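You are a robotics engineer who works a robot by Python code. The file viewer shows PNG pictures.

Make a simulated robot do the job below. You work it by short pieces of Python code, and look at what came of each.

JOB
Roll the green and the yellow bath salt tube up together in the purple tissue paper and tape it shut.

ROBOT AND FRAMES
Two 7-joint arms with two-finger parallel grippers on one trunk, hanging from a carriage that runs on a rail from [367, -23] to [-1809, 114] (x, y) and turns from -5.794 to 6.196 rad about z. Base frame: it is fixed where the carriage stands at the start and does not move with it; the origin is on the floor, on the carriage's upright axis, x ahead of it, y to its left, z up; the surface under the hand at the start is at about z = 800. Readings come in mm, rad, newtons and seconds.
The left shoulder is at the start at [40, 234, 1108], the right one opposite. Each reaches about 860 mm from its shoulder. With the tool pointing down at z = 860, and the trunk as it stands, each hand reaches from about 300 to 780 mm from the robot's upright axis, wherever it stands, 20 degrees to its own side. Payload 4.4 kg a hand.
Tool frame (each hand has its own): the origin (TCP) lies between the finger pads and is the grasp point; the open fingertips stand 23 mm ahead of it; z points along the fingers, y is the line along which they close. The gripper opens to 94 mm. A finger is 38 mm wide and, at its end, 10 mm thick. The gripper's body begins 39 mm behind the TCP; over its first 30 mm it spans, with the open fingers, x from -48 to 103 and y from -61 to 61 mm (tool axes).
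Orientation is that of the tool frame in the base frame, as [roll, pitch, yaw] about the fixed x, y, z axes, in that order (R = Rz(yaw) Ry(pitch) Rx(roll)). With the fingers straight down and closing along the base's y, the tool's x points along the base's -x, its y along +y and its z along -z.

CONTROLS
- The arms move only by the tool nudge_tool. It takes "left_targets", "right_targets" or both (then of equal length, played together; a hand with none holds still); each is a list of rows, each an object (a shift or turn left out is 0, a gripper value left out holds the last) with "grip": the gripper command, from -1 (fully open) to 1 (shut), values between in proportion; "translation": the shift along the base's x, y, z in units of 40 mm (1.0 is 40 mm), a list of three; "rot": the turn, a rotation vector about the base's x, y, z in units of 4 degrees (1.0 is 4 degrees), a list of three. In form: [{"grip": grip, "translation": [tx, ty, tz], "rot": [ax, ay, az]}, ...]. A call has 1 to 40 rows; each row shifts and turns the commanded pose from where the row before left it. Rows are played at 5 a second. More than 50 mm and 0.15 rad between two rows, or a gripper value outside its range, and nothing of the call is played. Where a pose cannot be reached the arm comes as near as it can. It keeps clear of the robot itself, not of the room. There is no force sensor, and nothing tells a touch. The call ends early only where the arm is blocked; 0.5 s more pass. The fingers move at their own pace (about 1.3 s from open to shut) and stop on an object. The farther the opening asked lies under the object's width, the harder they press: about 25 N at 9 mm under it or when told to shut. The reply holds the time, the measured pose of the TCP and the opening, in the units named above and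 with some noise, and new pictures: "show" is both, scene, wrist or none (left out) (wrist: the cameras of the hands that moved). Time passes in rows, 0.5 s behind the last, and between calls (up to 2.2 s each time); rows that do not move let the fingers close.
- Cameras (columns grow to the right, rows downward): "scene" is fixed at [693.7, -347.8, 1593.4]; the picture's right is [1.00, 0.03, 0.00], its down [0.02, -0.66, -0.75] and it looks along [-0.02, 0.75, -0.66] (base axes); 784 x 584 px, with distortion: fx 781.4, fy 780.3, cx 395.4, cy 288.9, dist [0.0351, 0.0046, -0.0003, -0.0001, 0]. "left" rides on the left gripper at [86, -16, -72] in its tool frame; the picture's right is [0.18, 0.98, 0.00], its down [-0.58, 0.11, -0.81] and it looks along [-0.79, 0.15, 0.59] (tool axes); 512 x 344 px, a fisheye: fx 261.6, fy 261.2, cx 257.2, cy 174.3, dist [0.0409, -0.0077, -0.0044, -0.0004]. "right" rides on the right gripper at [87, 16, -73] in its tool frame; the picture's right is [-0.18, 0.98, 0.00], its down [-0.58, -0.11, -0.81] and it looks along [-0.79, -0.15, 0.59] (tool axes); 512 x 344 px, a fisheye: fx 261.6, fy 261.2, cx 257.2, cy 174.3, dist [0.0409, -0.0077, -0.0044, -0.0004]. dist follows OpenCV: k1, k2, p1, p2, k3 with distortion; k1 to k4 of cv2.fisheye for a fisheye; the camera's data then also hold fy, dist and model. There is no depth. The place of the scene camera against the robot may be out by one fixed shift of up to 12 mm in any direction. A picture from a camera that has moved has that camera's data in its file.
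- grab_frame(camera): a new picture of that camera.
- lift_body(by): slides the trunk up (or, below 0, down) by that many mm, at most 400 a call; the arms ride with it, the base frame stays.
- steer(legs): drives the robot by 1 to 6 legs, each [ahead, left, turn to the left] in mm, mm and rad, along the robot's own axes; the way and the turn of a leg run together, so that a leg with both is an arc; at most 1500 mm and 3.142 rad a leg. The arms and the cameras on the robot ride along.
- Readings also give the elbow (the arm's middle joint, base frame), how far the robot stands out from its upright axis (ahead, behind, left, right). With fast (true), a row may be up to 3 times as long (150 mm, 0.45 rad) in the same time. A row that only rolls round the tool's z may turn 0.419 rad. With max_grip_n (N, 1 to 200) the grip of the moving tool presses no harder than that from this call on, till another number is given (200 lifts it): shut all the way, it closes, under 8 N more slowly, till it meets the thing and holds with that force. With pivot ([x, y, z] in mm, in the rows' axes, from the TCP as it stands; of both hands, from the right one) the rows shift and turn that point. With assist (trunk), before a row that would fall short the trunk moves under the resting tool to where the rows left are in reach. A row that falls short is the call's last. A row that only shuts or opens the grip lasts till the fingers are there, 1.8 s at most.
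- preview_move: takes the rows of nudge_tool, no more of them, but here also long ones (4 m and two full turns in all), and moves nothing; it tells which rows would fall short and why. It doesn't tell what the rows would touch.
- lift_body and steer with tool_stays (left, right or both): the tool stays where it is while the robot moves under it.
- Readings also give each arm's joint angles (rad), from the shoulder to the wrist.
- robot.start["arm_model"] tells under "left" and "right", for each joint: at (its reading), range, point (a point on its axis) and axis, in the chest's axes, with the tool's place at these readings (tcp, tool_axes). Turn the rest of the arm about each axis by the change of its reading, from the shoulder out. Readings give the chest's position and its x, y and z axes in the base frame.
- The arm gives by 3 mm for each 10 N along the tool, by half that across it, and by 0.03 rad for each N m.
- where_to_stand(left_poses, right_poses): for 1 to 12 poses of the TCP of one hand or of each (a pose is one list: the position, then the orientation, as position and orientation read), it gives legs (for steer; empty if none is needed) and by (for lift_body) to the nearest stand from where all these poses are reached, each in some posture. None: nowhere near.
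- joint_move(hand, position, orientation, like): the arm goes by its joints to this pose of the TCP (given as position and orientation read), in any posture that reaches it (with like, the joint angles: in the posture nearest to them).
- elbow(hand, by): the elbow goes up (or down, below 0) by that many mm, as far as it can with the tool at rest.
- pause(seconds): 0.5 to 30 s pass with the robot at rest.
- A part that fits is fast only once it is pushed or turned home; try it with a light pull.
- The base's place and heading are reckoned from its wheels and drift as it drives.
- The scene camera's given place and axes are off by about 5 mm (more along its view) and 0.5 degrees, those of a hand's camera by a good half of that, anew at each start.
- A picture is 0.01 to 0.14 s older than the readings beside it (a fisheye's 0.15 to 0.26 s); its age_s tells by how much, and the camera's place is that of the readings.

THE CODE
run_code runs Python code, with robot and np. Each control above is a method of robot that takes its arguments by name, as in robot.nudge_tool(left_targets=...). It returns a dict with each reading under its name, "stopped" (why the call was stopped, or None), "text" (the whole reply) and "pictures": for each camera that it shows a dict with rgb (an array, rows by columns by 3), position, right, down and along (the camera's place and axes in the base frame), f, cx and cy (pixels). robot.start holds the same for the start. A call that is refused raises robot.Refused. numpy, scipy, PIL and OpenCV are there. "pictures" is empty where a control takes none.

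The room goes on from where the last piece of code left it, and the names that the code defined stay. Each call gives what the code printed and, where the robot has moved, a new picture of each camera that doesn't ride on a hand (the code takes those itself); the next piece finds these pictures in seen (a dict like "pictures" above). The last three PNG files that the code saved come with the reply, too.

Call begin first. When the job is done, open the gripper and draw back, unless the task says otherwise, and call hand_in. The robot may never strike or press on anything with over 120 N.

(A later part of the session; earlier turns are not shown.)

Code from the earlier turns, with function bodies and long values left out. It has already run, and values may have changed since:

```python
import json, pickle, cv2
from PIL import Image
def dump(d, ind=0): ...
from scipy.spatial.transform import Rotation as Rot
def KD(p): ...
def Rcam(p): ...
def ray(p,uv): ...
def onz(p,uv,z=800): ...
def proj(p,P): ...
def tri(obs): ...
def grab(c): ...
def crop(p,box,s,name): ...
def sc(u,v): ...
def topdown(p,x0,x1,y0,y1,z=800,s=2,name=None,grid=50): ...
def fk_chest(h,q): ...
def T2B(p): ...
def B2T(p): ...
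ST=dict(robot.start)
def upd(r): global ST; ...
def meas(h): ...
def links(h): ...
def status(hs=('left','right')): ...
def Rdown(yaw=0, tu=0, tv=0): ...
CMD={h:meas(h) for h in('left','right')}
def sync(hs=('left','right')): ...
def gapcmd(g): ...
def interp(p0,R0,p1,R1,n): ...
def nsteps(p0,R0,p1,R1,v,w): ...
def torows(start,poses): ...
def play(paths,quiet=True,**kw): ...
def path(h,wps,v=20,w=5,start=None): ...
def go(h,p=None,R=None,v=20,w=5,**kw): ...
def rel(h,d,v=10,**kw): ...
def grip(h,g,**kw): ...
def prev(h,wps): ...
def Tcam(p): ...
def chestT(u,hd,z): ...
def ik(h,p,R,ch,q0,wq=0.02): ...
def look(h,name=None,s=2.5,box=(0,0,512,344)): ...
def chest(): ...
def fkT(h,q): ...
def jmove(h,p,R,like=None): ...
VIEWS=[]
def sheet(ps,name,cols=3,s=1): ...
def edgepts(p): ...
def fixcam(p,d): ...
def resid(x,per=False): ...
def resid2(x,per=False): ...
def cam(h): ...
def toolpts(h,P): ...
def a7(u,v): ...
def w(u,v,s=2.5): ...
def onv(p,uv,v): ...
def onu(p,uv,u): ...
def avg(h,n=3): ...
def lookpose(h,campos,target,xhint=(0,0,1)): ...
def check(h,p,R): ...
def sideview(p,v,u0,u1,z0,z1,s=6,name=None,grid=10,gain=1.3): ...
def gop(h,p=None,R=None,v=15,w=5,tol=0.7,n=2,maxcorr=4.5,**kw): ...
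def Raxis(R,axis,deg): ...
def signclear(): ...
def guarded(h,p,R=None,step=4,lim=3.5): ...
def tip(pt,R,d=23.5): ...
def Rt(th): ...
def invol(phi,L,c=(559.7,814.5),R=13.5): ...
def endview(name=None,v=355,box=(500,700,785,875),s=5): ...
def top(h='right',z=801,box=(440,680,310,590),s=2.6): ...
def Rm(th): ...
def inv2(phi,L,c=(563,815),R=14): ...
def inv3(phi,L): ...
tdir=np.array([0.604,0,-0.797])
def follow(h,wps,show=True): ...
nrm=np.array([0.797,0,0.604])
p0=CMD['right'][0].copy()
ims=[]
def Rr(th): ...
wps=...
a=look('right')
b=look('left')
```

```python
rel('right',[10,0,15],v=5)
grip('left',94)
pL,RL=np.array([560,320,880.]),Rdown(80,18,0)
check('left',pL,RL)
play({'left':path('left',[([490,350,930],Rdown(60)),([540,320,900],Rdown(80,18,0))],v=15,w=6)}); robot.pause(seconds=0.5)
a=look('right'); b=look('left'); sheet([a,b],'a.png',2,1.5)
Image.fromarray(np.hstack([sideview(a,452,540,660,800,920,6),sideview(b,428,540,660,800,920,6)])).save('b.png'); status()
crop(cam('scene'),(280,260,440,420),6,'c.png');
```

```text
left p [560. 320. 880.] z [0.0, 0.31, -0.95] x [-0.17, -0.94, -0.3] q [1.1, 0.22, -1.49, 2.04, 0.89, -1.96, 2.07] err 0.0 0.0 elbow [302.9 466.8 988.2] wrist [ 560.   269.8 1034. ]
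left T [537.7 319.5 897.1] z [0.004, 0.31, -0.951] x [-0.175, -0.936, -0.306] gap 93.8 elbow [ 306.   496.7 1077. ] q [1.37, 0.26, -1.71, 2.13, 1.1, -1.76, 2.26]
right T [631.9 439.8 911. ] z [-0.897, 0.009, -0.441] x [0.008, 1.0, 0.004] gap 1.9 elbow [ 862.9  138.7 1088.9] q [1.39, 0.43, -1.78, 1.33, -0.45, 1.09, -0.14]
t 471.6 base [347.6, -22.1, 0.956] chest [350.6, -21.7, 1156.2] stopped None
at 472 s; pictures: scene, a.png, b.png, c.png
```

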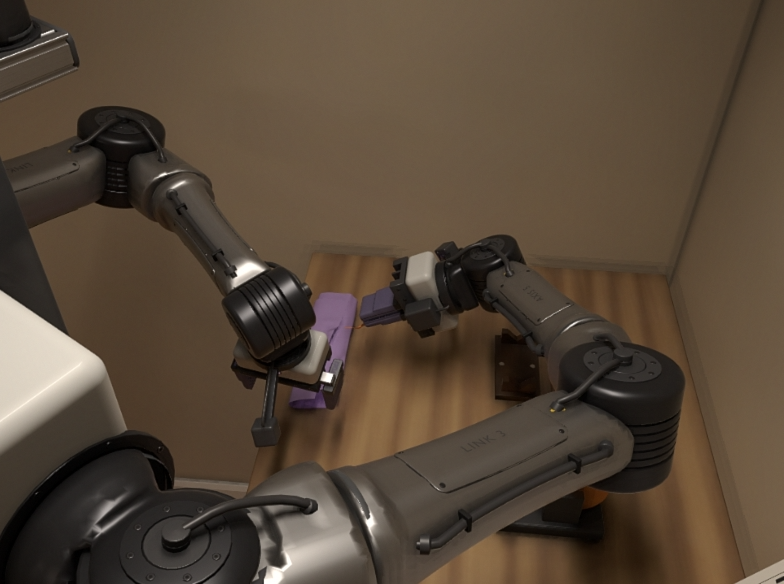

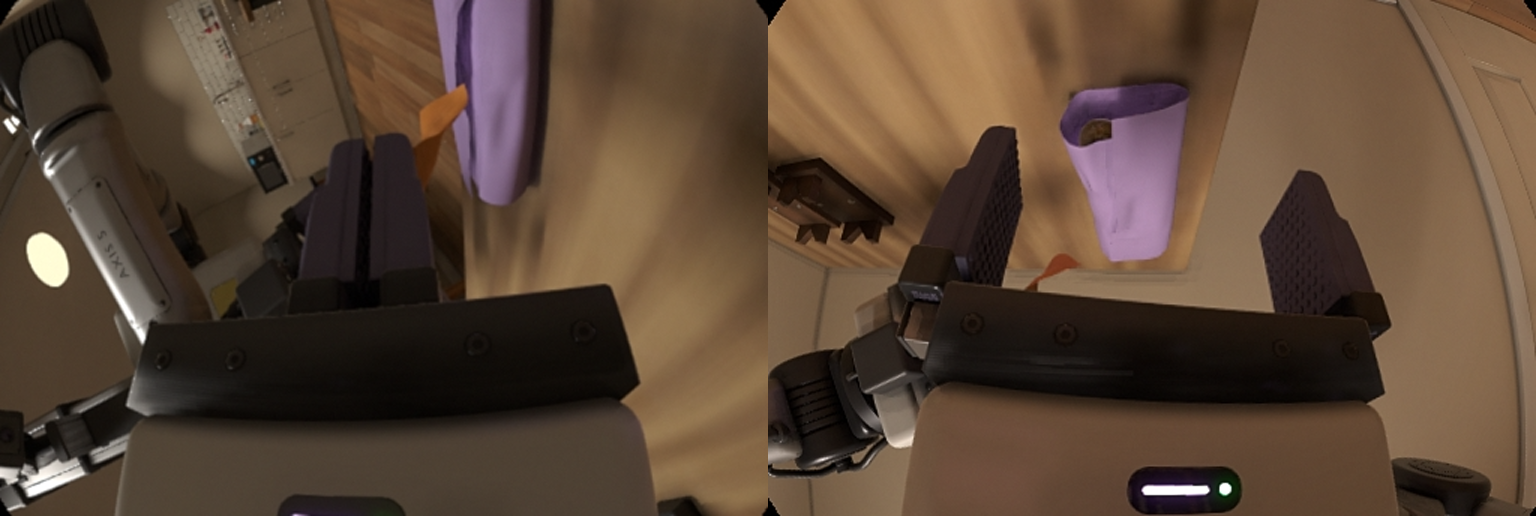

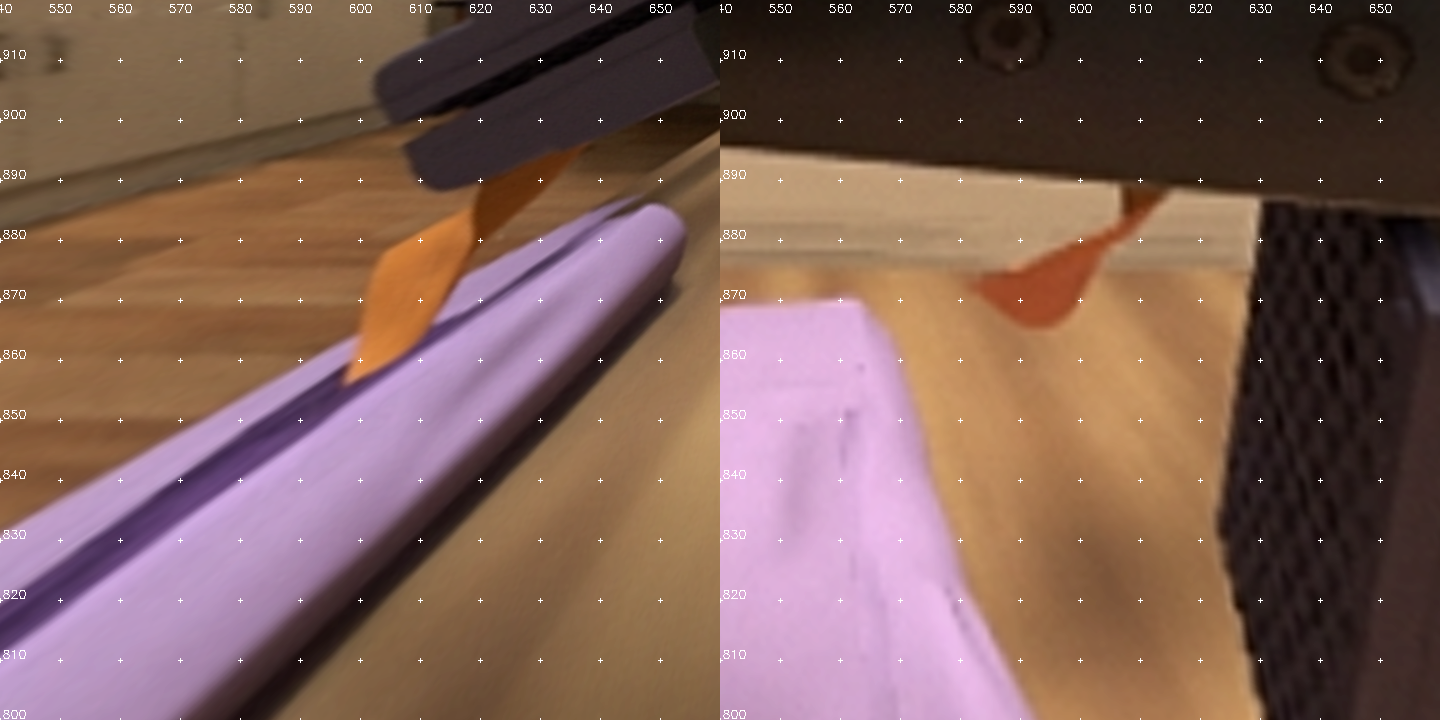

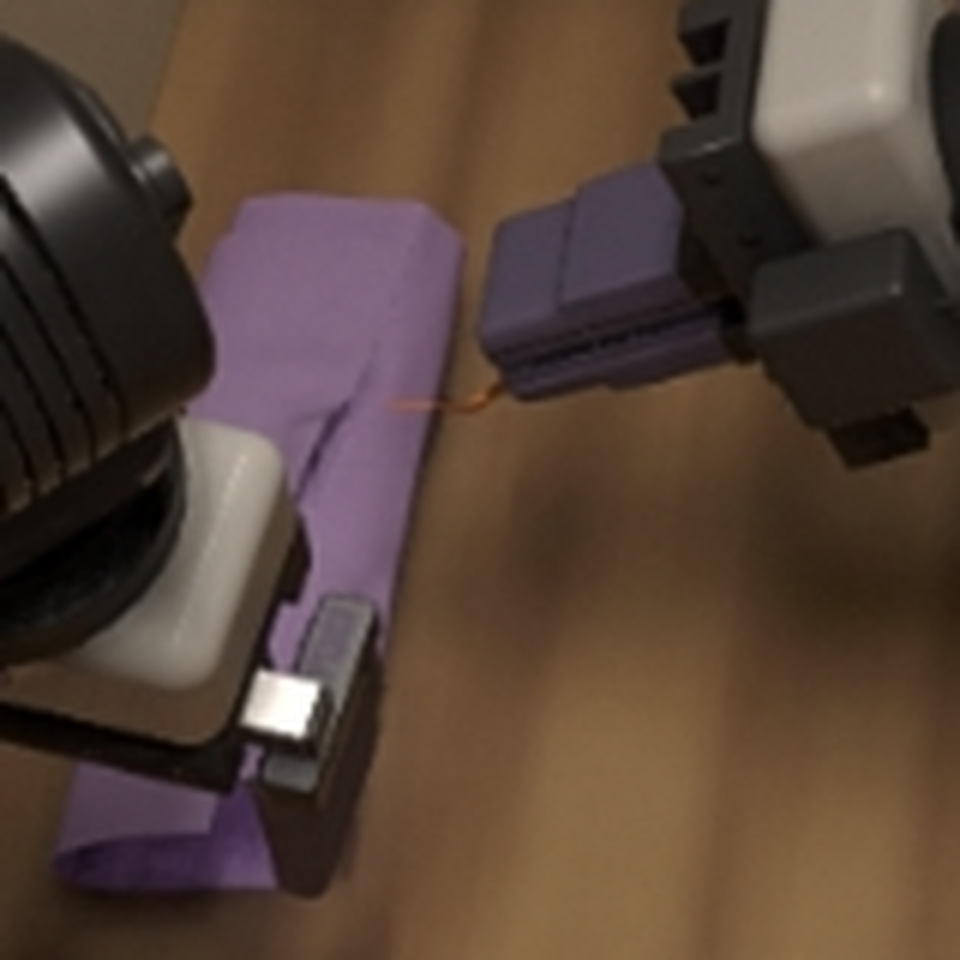

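```python
go('left',[560,345,935],Rdown(75,18,0),v=12,w=5); robot.pause(seconds=0.5)
b=look('left'); s1=sideview(b,428,560,660,840,930,7); c1=crop(b,(130,80,330,220),4,'x.png')
go('right',tip([625,440,910],Rr(30)),Rr(30),v=6,w=3); robot.pause(seconds=1.5)
b2=look('left'); a2=look('right'); s2=sideview(b2,428,570,670,840,930,7); c2=crop(b2,(130,80,330,220),4,'x.png')
Image.fromarray(np.hstack([s1,s2])).save('a.png'); Image.fromarray(np.hstack([np.array(c1),np.array(c2)])).save('b.png'); crop(a2,(150,0,400,200),4,'c.png'); status()
```

```text
left T [557.6 343.2 933.5] z [0.004, 0.303, -0.953] x [-0.258, -0.92, -0.294] gap 93.8 elbow [ 310.2  507.1 1104. ] q [1.46, 0.26, -1.65, 2.07, 1.21, -1.75, 2.09]
right T [637.1 439.7 931.2] z [-0.497, 0.003, -0.868] x [0.001, 1.0, 0.003] gap 1.9 elbow [ 842.7  168.  1206.1] q [1.77, 0.33, -2.1, 1.52, -0.77, 0.92, 0.23]
t 477.1 base [347.6, -22.1, 0.956] chest [349.5, -20.8, 1148.8] stopped None
at 479 s; pictures: scene, a.png, b.png, c.png
```

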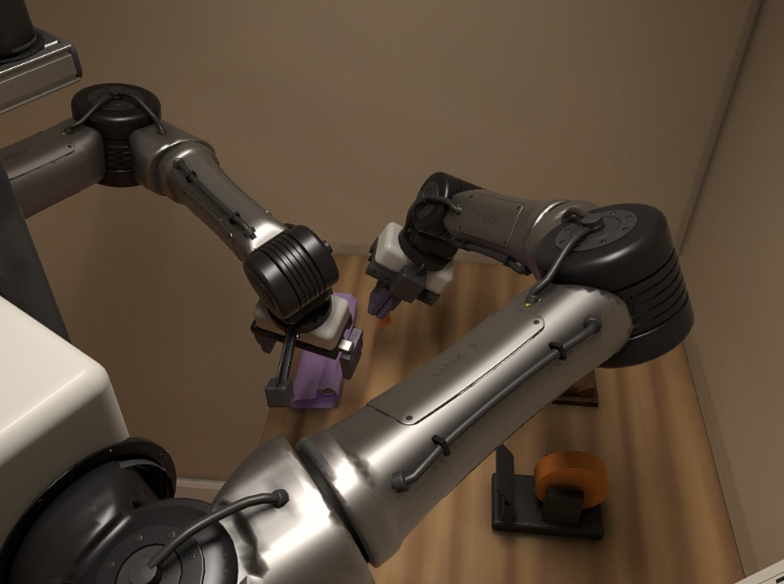

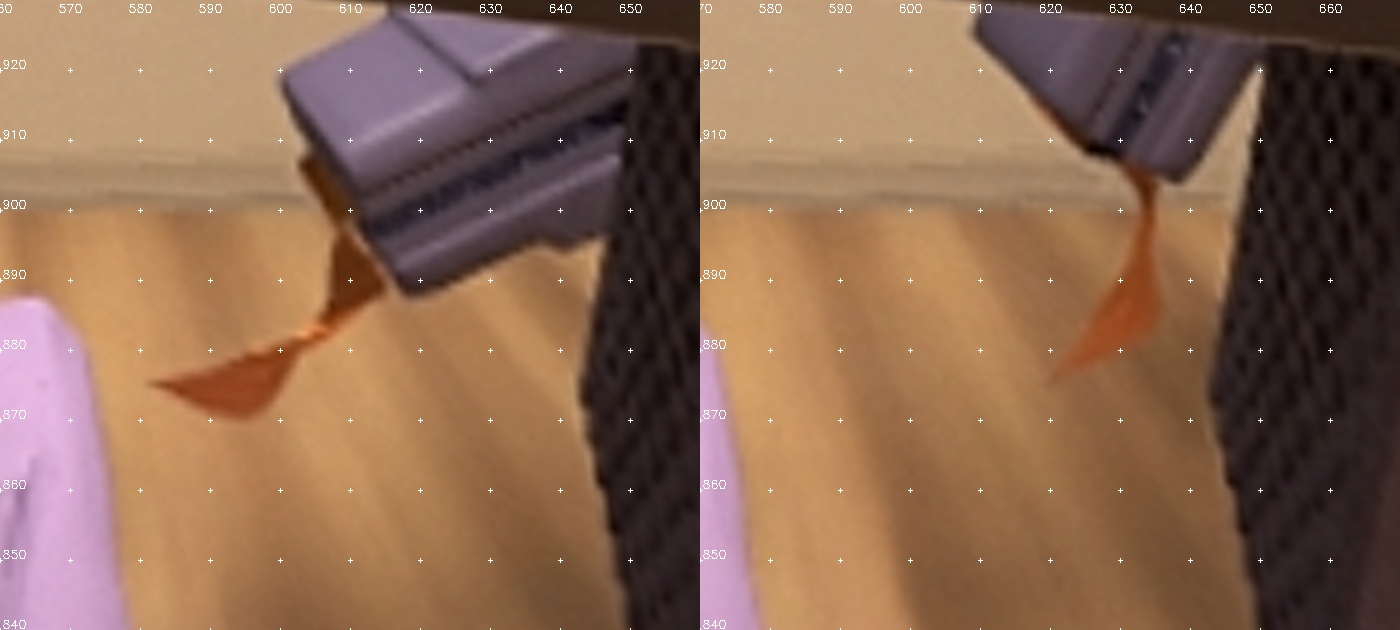

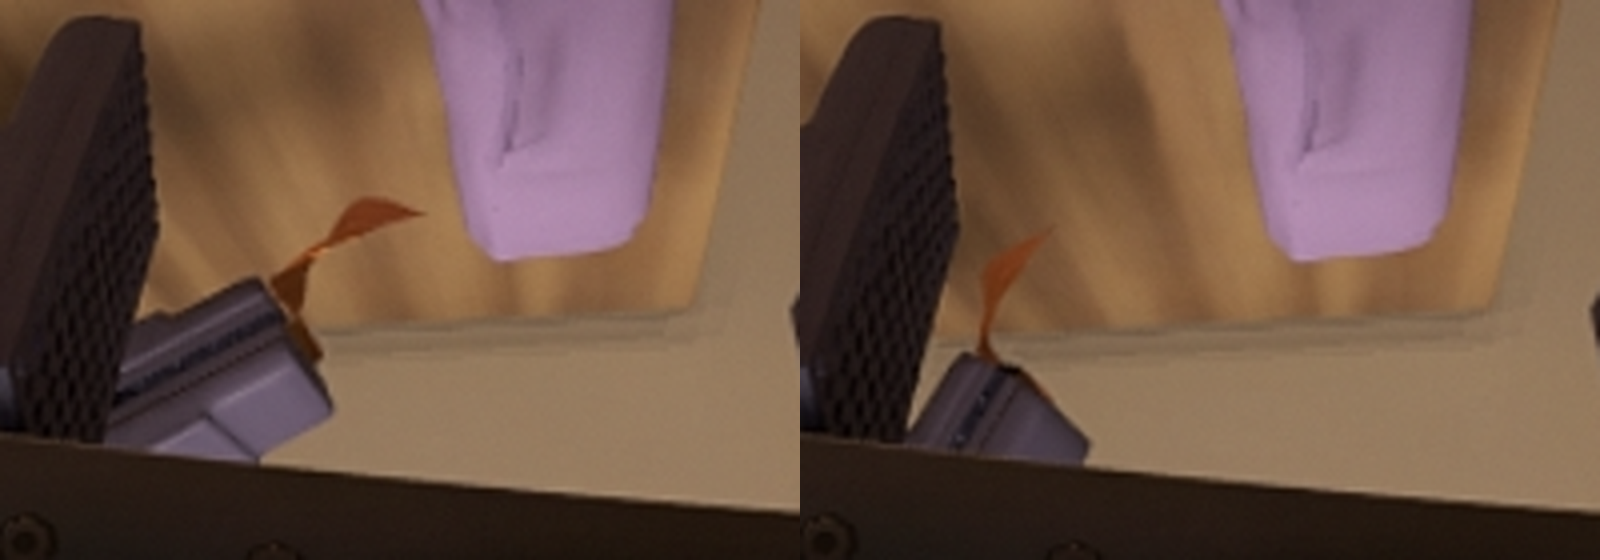

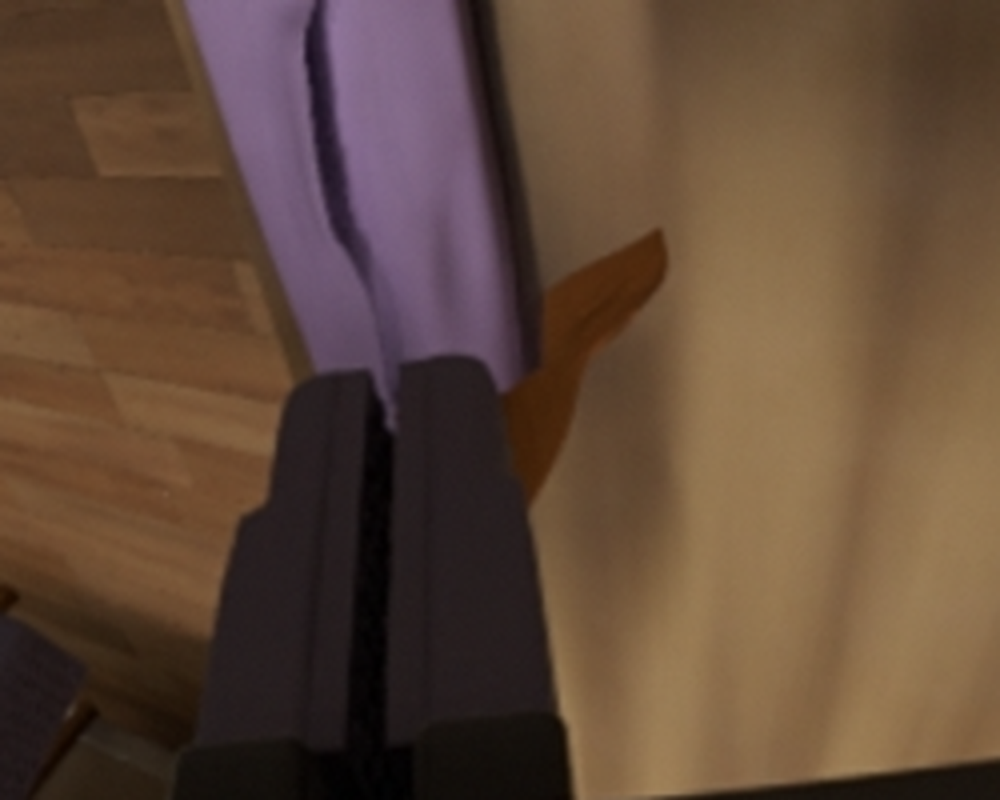

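```python
go('right',tip([615,440,900],Rr(64)),Rr(64),v=6,w=3); robot.pause(seconds=0.5)
TV=[]
def zoom(p,P,r=45,s=7):
    u=proj(p,P); x0,y0=int(u[0])-r,int(u[1])-r
    im=np.array(Image.fromarray(p['rgb']).crop((x0,y0,x0+2*r,y0+2*r)).resize((2*r*s,2*r*s),Image.LANCZOS))
    im=np.clip(im*1.3,0,255).astype(np.uint8)
    for k in range(0,2*r,10):
        cv2.putText(im,str(x0+k),(k*s,10),0,0.35,(255,255,255),1); cv2.putText(im,str(y0+k),(0,k*s+8),0,0.35,(255,255,255),1)
        cv2.line(im,(k*s+s//2,12),(k*s+s//2,18),(255,255,255)); cv2.line(im,(24,k*s+s//2),(30,k*s+s//2),(255,255,255))
    return im
TV.append(look('left')); TV.append(look('right'))
go('left',[540,400,950],Rdown(45,5,-10),v=12,w=5); robot.pause(seconds=0.5); TV.append(look('left'))
go('left',[535,445,945],Rdown(0,0,-15),v=12,w=5); robot.pause(seconds=0.5); TV.append(look('left'))
Pc=[603,440,880]
sheet([zoom(p,Pc,55,6) for p in TV],'a.png',2); status()
```

```text
left T [532.3 443.2 940.9] z [0.257, -0.003, -0.966] x [-0.966, 0.002, -0.257] gap 93.8 elbow [ 177.4  530.7 1121.2] q [1.47, 0.61, -1.62, 2.0, 1.35, -1.26, 0.38]
right T [635.4 440.3 911.2] z [-0.898, 0.004, -0.441] x [0.004, 1.0, 0.002] gap 1.9 elbow [ 860.1  140.9 1089.3] q [1.4, 0.43, -1.79, 1.31, -0.44, 1.11, -0.16]
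t 488.0 base [347.6, -22.1, 0.956] chest [350.5, -21.6, 1157.8] stopped None
at 489 s; pictures: scene, a.png
```

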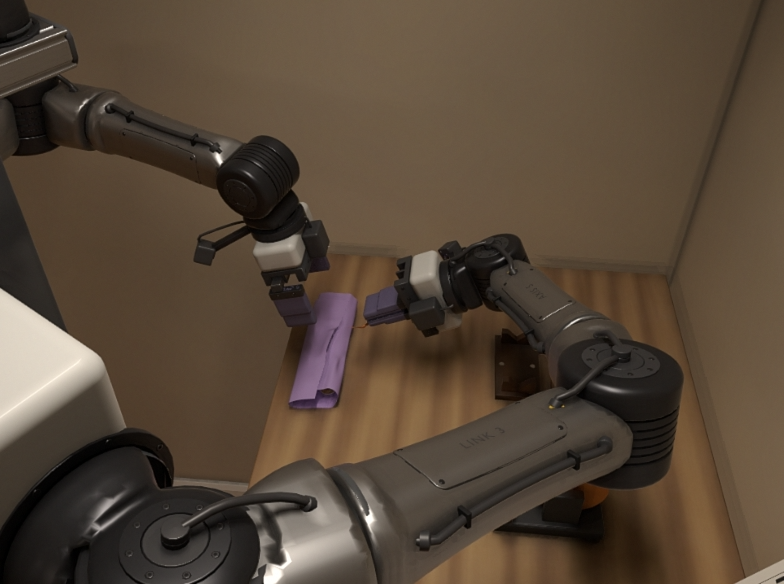

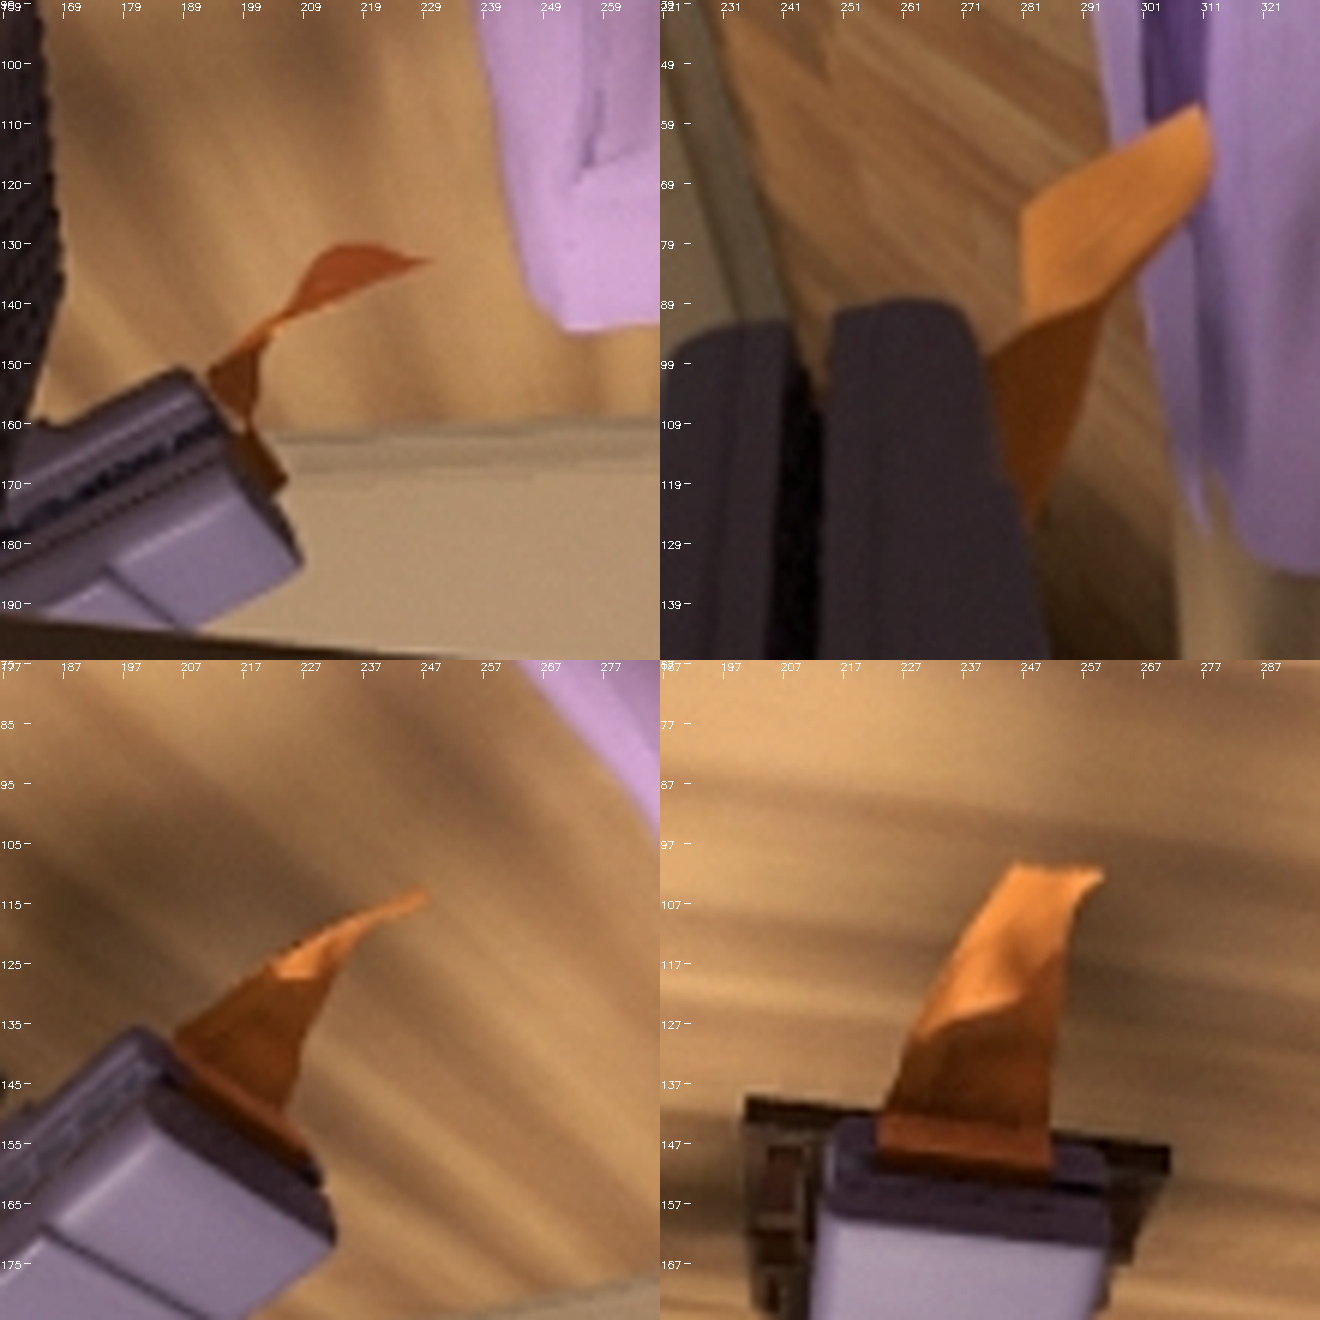

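```python
c1=[(229.7,132.8),(281,72),(247,113),(260.2,102)]
c2=[(215,130),(310,56),(247,114),(245.7,100.5)]
import itertools
for nm,o in [('tip0+310,56+2+260',[(0,(229.7,132.8)),(1,(310,56)),(2,(247,113)),(3,(260.2,102))]),
             ('tip0+281,72+2+260',[(0,(229.7,132.8)),(1,(281,72)),(2,(247,113)),(3,(260.2,102))]),
             ('tip0+281+246',[(0,(229.7,132.8)),(1,(281,72)),(3,(245.7,100.5))]),
             ('round+310+260',[(0,(215,130)),(1,(310,56)),(3,(260.2,102))]),
             ('round+281+246',[(0,(215,130)),(1,(281,72)),(3,(245.7,100.5))]),
             ('round+310+246',[(0,(215,130)),(1,(310,56)),(3,(245.7,100.5))])]:
    print(nm,tri([(TV[i],uv) for i,uv in o]))
print('root',tri([(TV[0],(190.8,151.5)),(TV[2],(205.5,136.5)),(TV[3],(223,143))]),tri([(TV[0],(206,169)),(TV[2],(227.5,157)),(TV[3],(251.5,150))]))
print(toolpts('right',[[0,0,23],[0,10,23]]))
```

```text
tip0+310,56+2+260 (array([597. , 452.5, 857.7]), [6.4, 4.0, 3.8, 3.0])
tip0+281,72+2+260 (array([590.5, 445.8, 866.4]), [1.3, 3.4, 4.4, 6.1])
tip0+281+246 (array([588.5, 441. , 868. ]), [0.5, 1.3, 0.9])
round+310+260 (array([604.8, 454.5, 856.4]), [1.7, 1.7, 1.0])
round+281+246 (array([596.6, 441.6, 866.1]), [6.7, 6.8, 3.2])
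round+310+246 (array([603. , 447.8, 857.2]), [3.1, 6.6, 6.5])
root (array([619.9, 426.3, 890.5]), [0.3, 1.3, 1.0]) (array([612.9, 449.7, 898.7]), [0.5, 0.7, 0.4])
[[614.7 440.4 901.1]
 [619.1 440.4 892.1]]
at 489 s; pictures: none, as the robot has not moved
```

```python
def Ry(th,psi): return Rot.from_euler('z',psi,degrees=True).as_matrix()@Rr(th)
go('left',[462,445,925],Rdown(0,0,-22),v=12,w=5)
print(prev('right',[(tip([560,442,900],Ry(64,20)),Ry(64,20)),(tip([547,442,874],Ry(64,20)),Ry(64,20))]))
go('right',tip([560,442,900],Ry(64,20)),Ry(64,20),v=6,w=2.5)
gop('right',tip([547,442,884],Ry(64,20)),Ry(64,20),v=4,w=2); robot.pause(seconds=0.5)
def two(name='a.png',P=(545,445,845),r=70,s=5):
    a=look('left'); b=look('right'); sheet([zoom(a,P,r,s),zoom(b,P,r,s)],name,2); return a,b
a,b=two(); status(); crop(cam('scene'),(280,260,440,420),6,'c.png');
```

```text
every row is in reach
left T [460.3 441.  921.6] z [0.372, -0.002, -0.928] x [-0.928, -0.001, -0.372] gap 93.8 elbow [  87.   519.2 1113.5] q [1.41, 0.86, -1.66, 2.2, 1.22, -1.1, 0.37]
right T [566.9 449.9 892.3] z [-0.843, -0.306, -0.442] x [-0.341, 0.94, -0.001] gap 1.9 elbow [ 792.4  202.  1073.6] q [1.35, 0.18, -1.79, 1.08, -0.5, 1.39, -0.28]
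t 497.4 base [347.6, -22.1, 0.956] chest [350.5, -22.4, 1160.8] stopped None
at 498 s; pictures: scene, a.png, c.png
```

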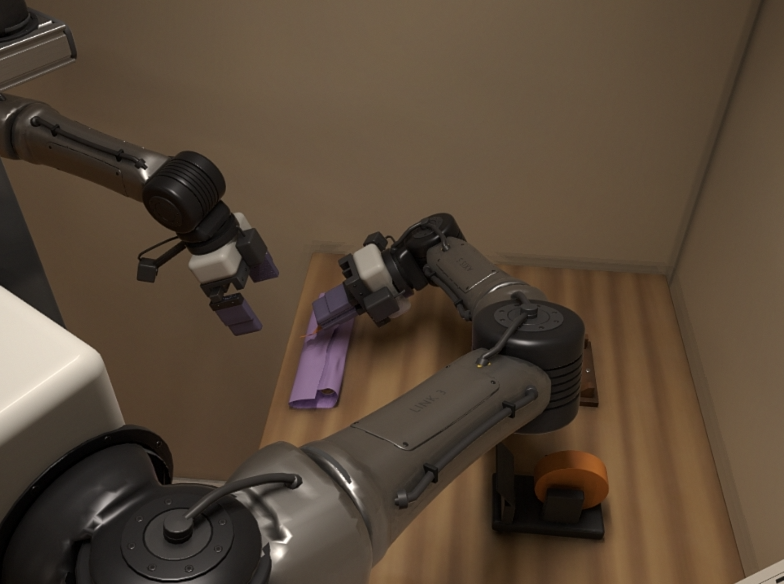

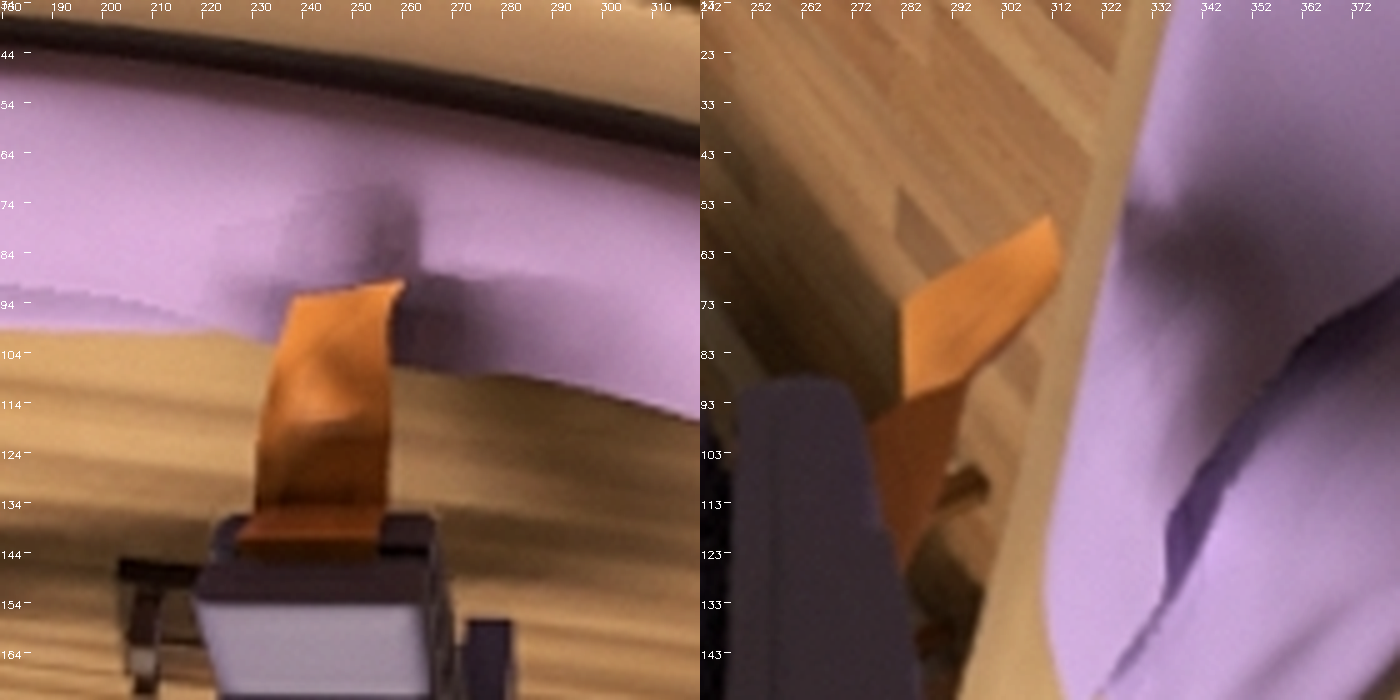

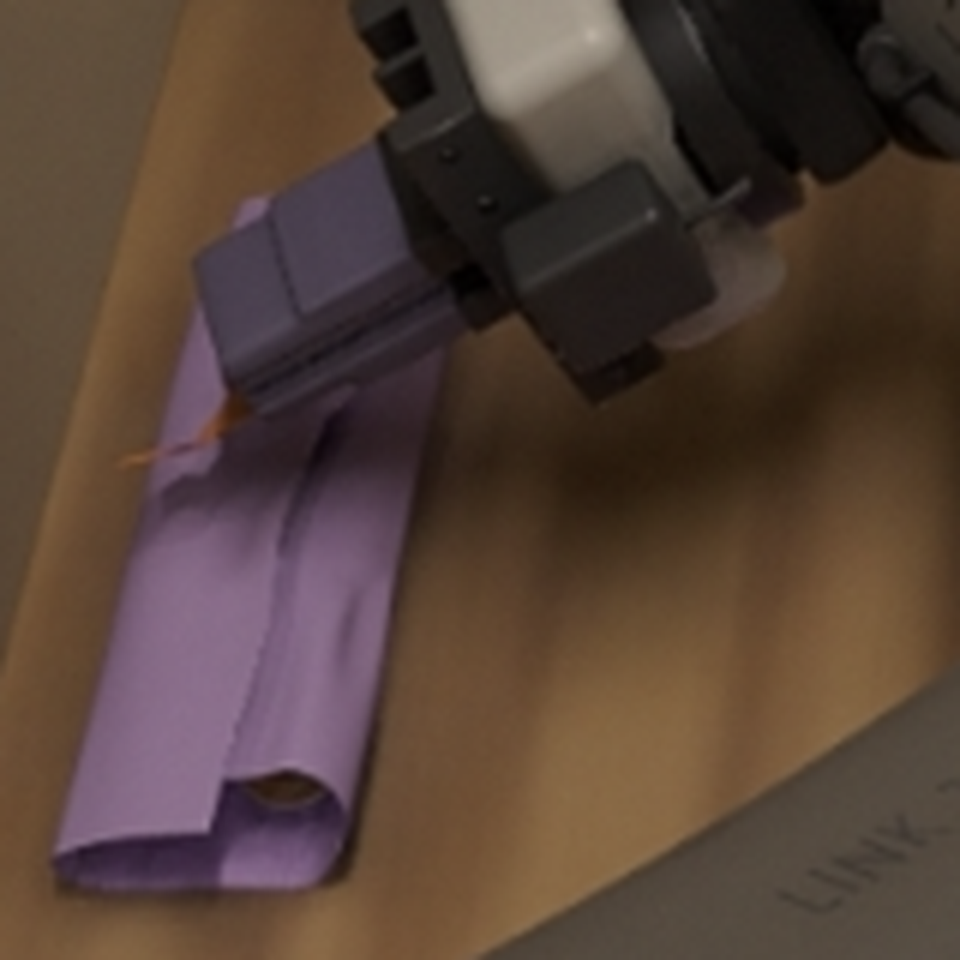

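```python
print(tri([(a,(260,89.5)),(b,(311,55.5))]),tri([(a,(238,92.5)),(b,(282,73))]))
ims=[]
def twoim(P=(548,445,840),r=70,s=4):
    a=look('left'); b=look('right'); return [zoom(a,P,r,s),zoom(b,P,r,s)]
for p in ([548,442,875],[551,442,869],[556,442,862]):
    go('right',tip(p,Ry(64,20)),Ry(64,20),v=2); robot.pause(seconds=0.5); ims+=twoim(); print(toolpts('right',[0,0,23]))
sheet(ims,'a.png',2)
```

```text
(array([531.2, 450.1, 837.1]), [0.4, 0.4]) (array([522.1, 432. , 848.8]), [0.2, 0.2])
[548.1 442.6 874.2]
[551.5 441.9 868. ]
[555.9 443.6 861.3]
at 504 s; pictures: scene, a.png
```

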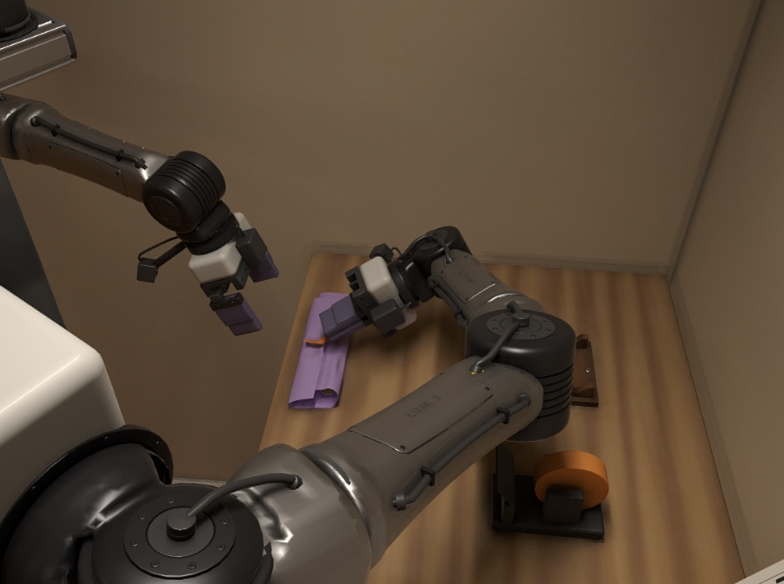

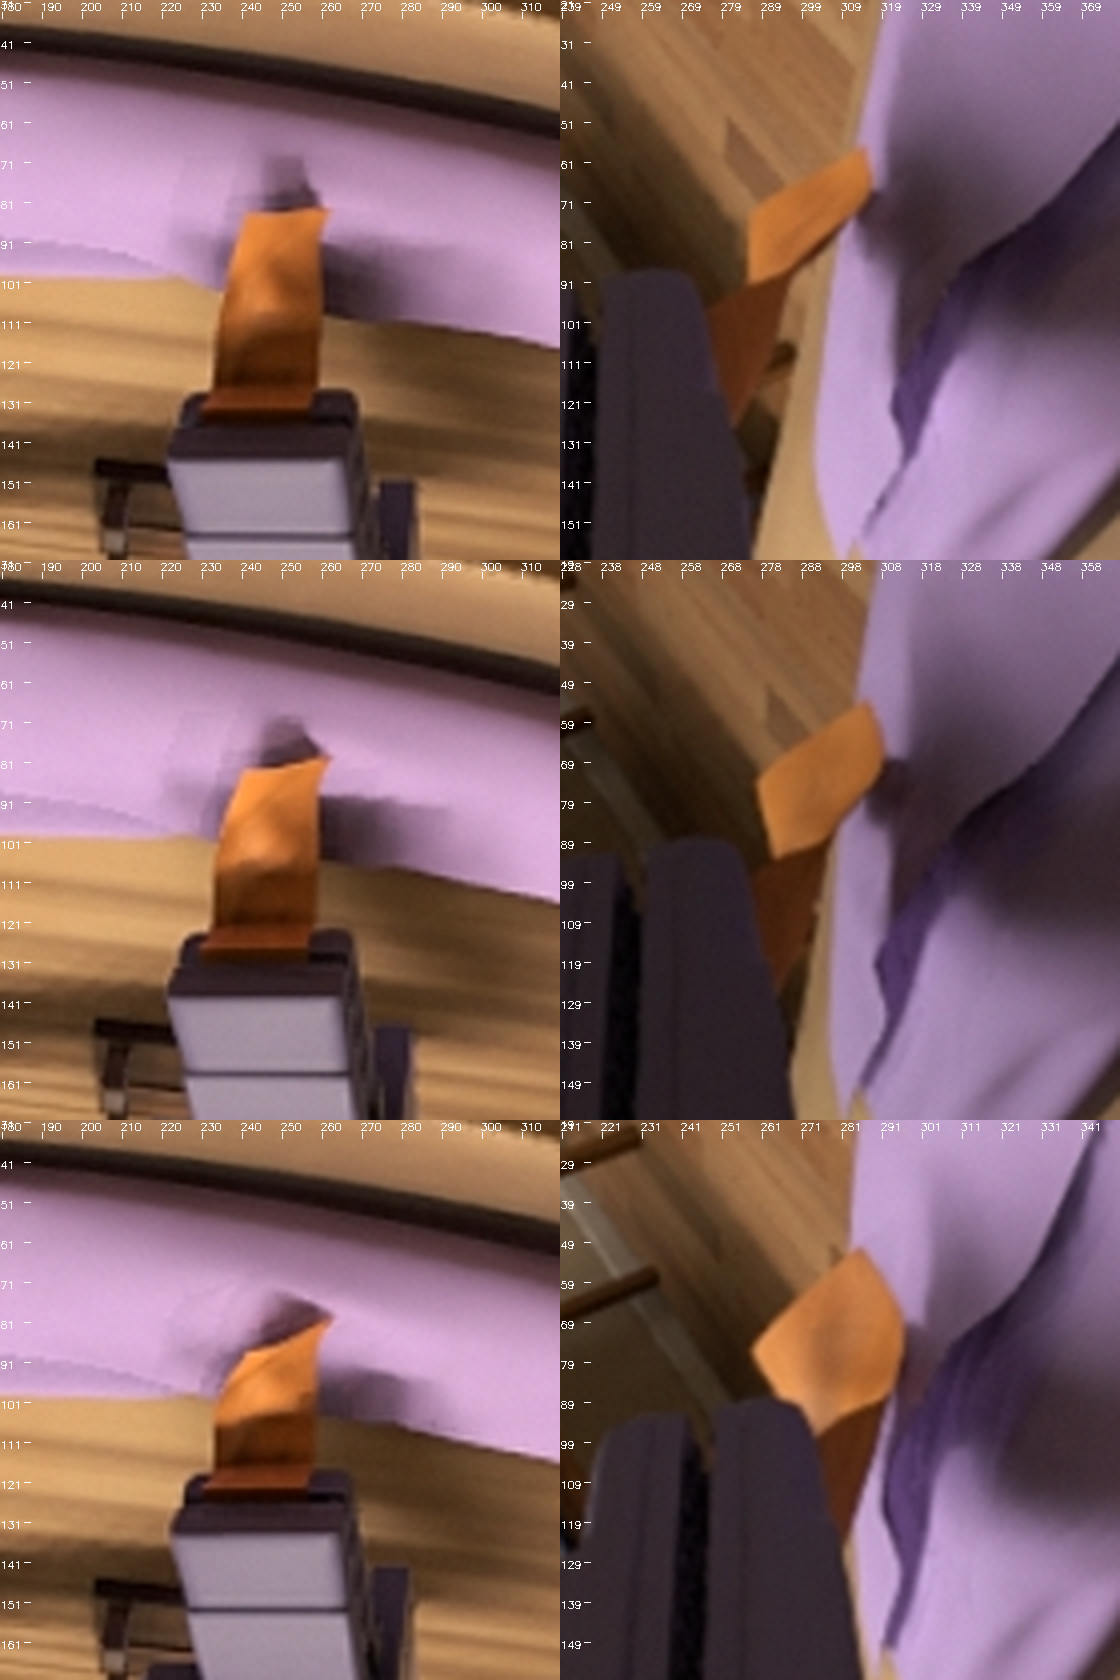

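```python
a,b=VIEWS[-2],VIEWS[-1]
print(tri([(a,(262,79)),(b,(286,50.5))]),tri([(a,(239,88)),(b,(258.5,76))]))
ims=[]
for p,ps in (([563,441,855],14),([569,440,849],8)):
    go('right',tip(p,Ry(64,ps)),Ry(64,ps),v=2,w=1.5); robot.pause(seconds=0.5); ims+=twoim(r=60,s=5); print(toolpts('right',[0,0,23]))
sheet(ims,'a.png',2); crop(cam('scene'),(280,290,400,420),7,'c.png');
```

```text
(array([529.9, 451.3, 826.5]), [0.1, 0.1]) (array([525.4, 432.8, 841.7]), [0.2, 0.2])
[563.4 441.6 854.1]
[568.7 440.8 847.1]
at 508 s; pictures: scene, a.png, c.png
```

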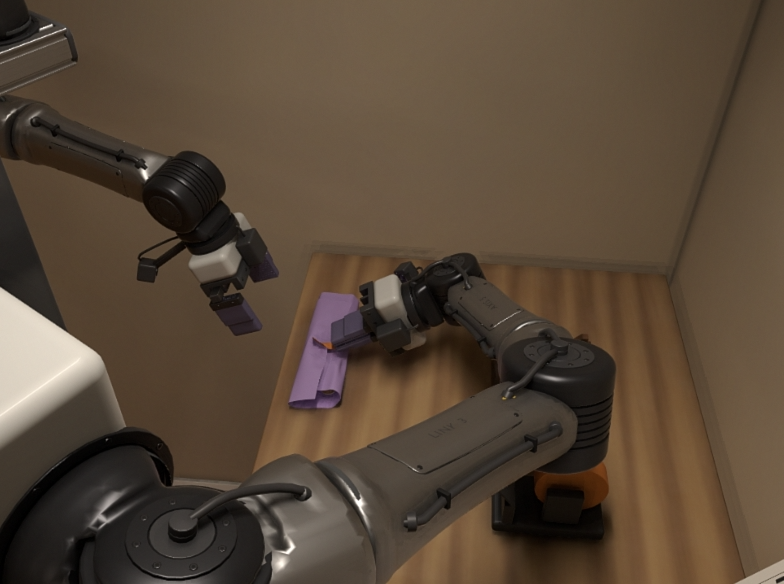

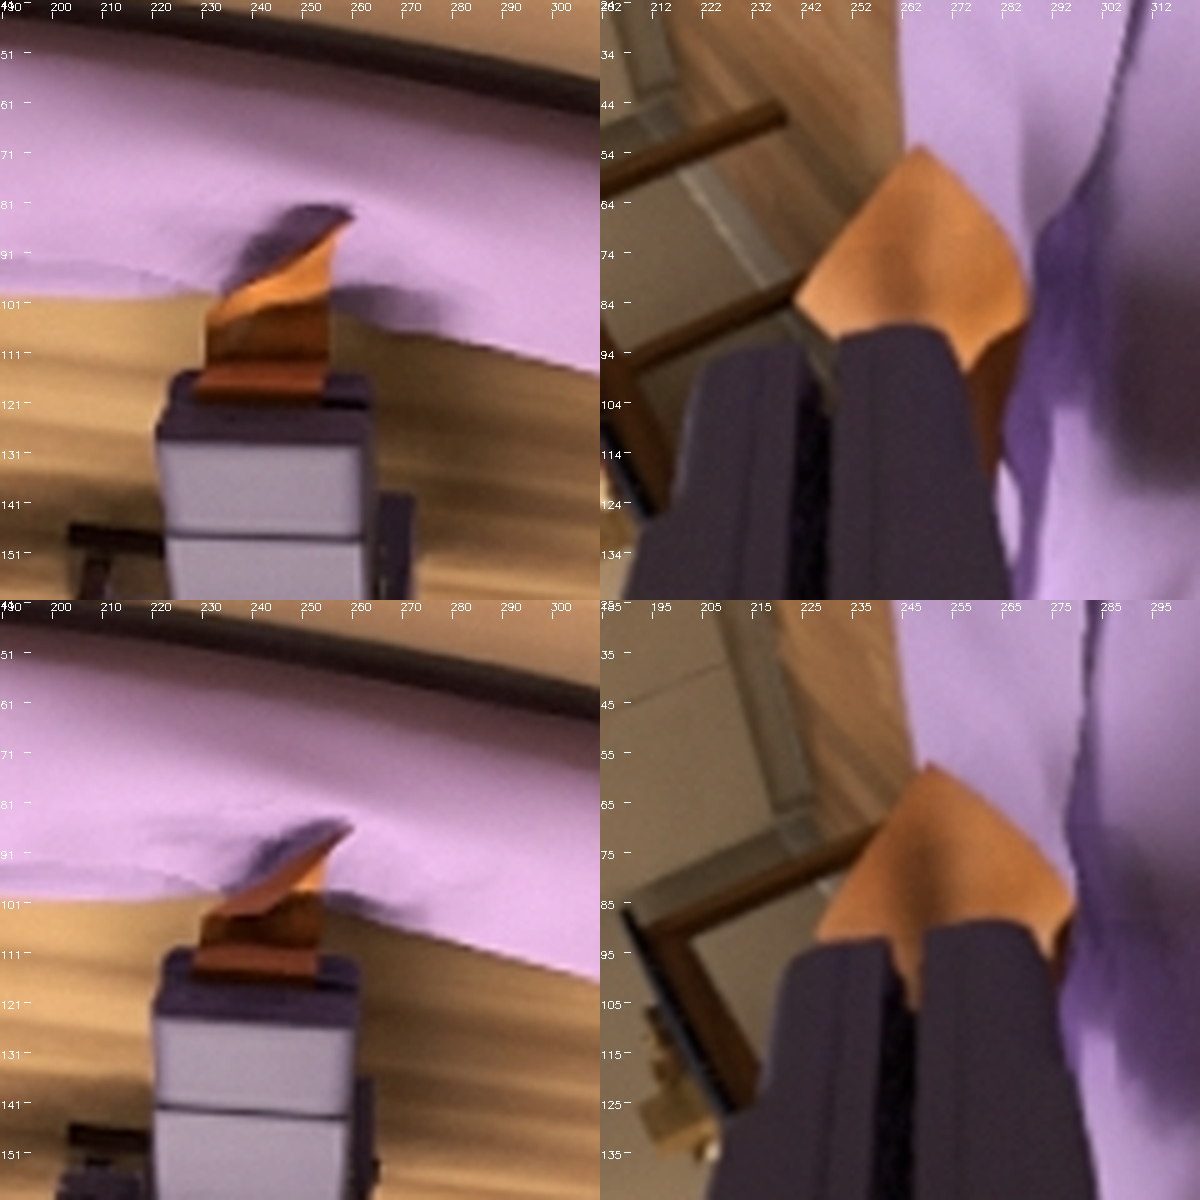

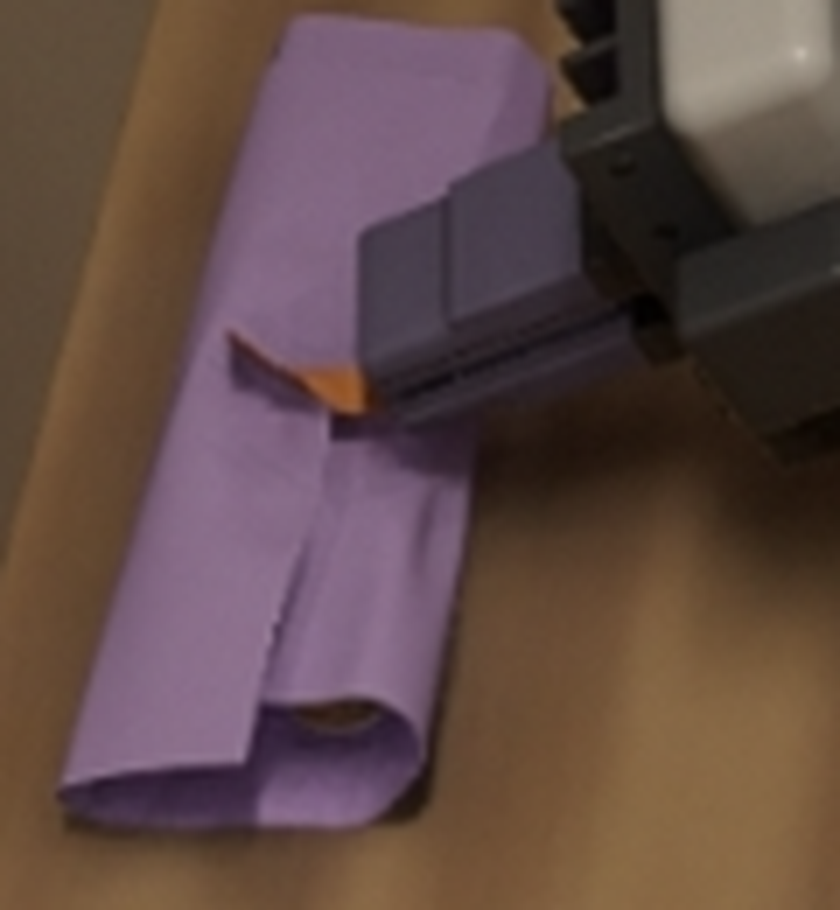

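```python
a1,b1,a2,b2=VIEWS[-4:]
print(tri([(a1,(260.5,83.5)),(b1,(265.5,52.5))]),tri([(a1,(233.5,98)),(b1,(241,83.5))]))
print(tri([(a2,(260.5,86)),(b2,(249,57))]),tri([(a2,(232,103.5)),(b2,(225,96))]))
s_=cam('scene'); print(tri([(a2,(232,103.5)),(s_,(280+228/7-.5,290+330/7-.5))]))
Image.fromarray(np.hstack([sideview(b2,452,510,600,805,875,7),sideview(b2,432,510,600,805,875,7)])).save('a.png')
topdown(s_,500,620,340,570,z=831,s=4,grid=10,name='b.png');
```

```text
(array([532.6, 450.7, 829.5]), [0.0, 0.0]) (array([530.5, 430.8, 846.9]), [2.3, 2.3])
(array([534.6, 451.4, 830.5]), [0.4, 0.4]) (array([534. , 429.9, 850.6]), [1.8, 1.8])
(array([540. , 431.1, 851.2]), [3.0, 3.0])
at 508 s; pictures: a.png, b.png
```

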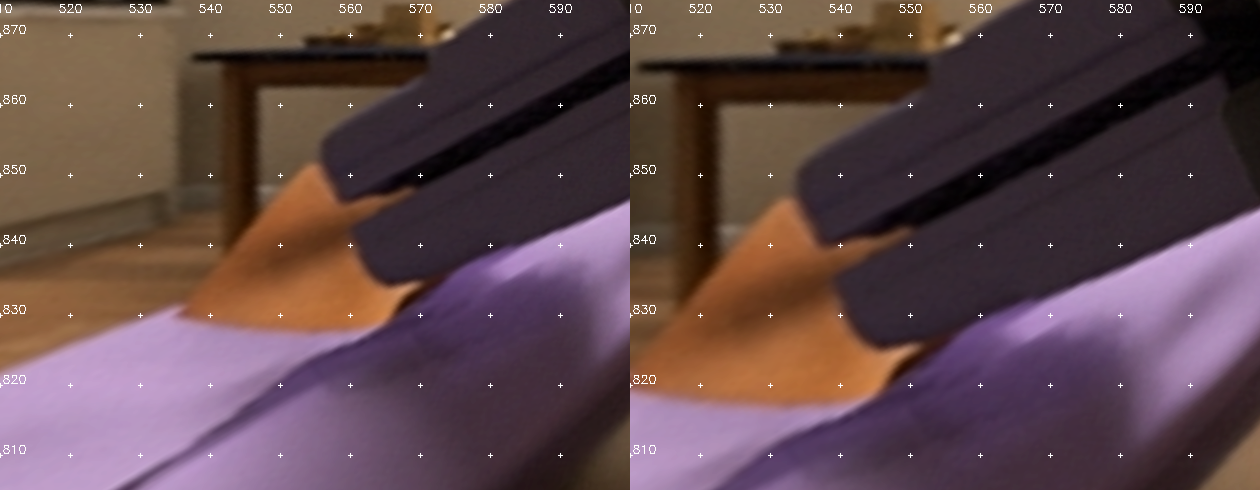

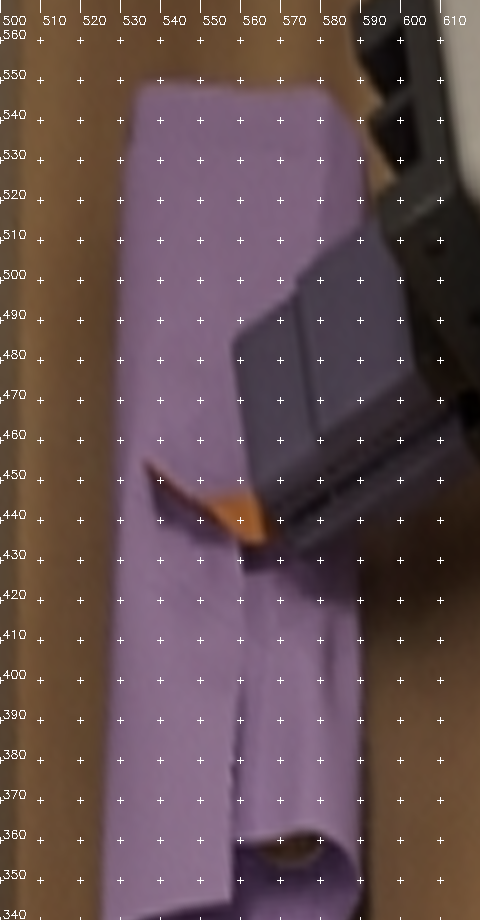

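```python
RP=Rdown(0,0,-6)
grip('left',5)
print(prev('left',[(tip([535,442,880],RP),RP),(tip([540,441,858],RP),RP),(tip([540,438,829],RP),RP)]))
go('left',tip([530,442,885],RP),RP,v=10,w=4)
print(gop('left',tip([540,441,858],RP),RP,v=5)); print(toolpts('left',[0,0,23]),toolpts('right',[0,0,23]))
ims=[]
def twoim(P=(545,442,835),r=60,s=5):
    a=look('left'); b=look('right'); s_=cam('scene'); return [zoom(b,P,r,s),zoom(s_,P,r//2,s*2)]
ims+=twoim()
go('left',tip([540,440,843],RP),RP,v=2.5); robot.pause(seconds=0.5); ims+=twoim(); print(toolpts('left',[0,0,23]))
sheet(ims,'a.png',2); look('left','b.png',2);
```

```text
every row is in reach
large error, no correction [-2.1 -2.8 -4. ]
[535.4 438.2 877.4]
[537.9 438.1 854.5] [568.3 440.8 847.2]
[539.8 437.4 840.2]
at 519 s; pictures: scene, a.png, b.png
```

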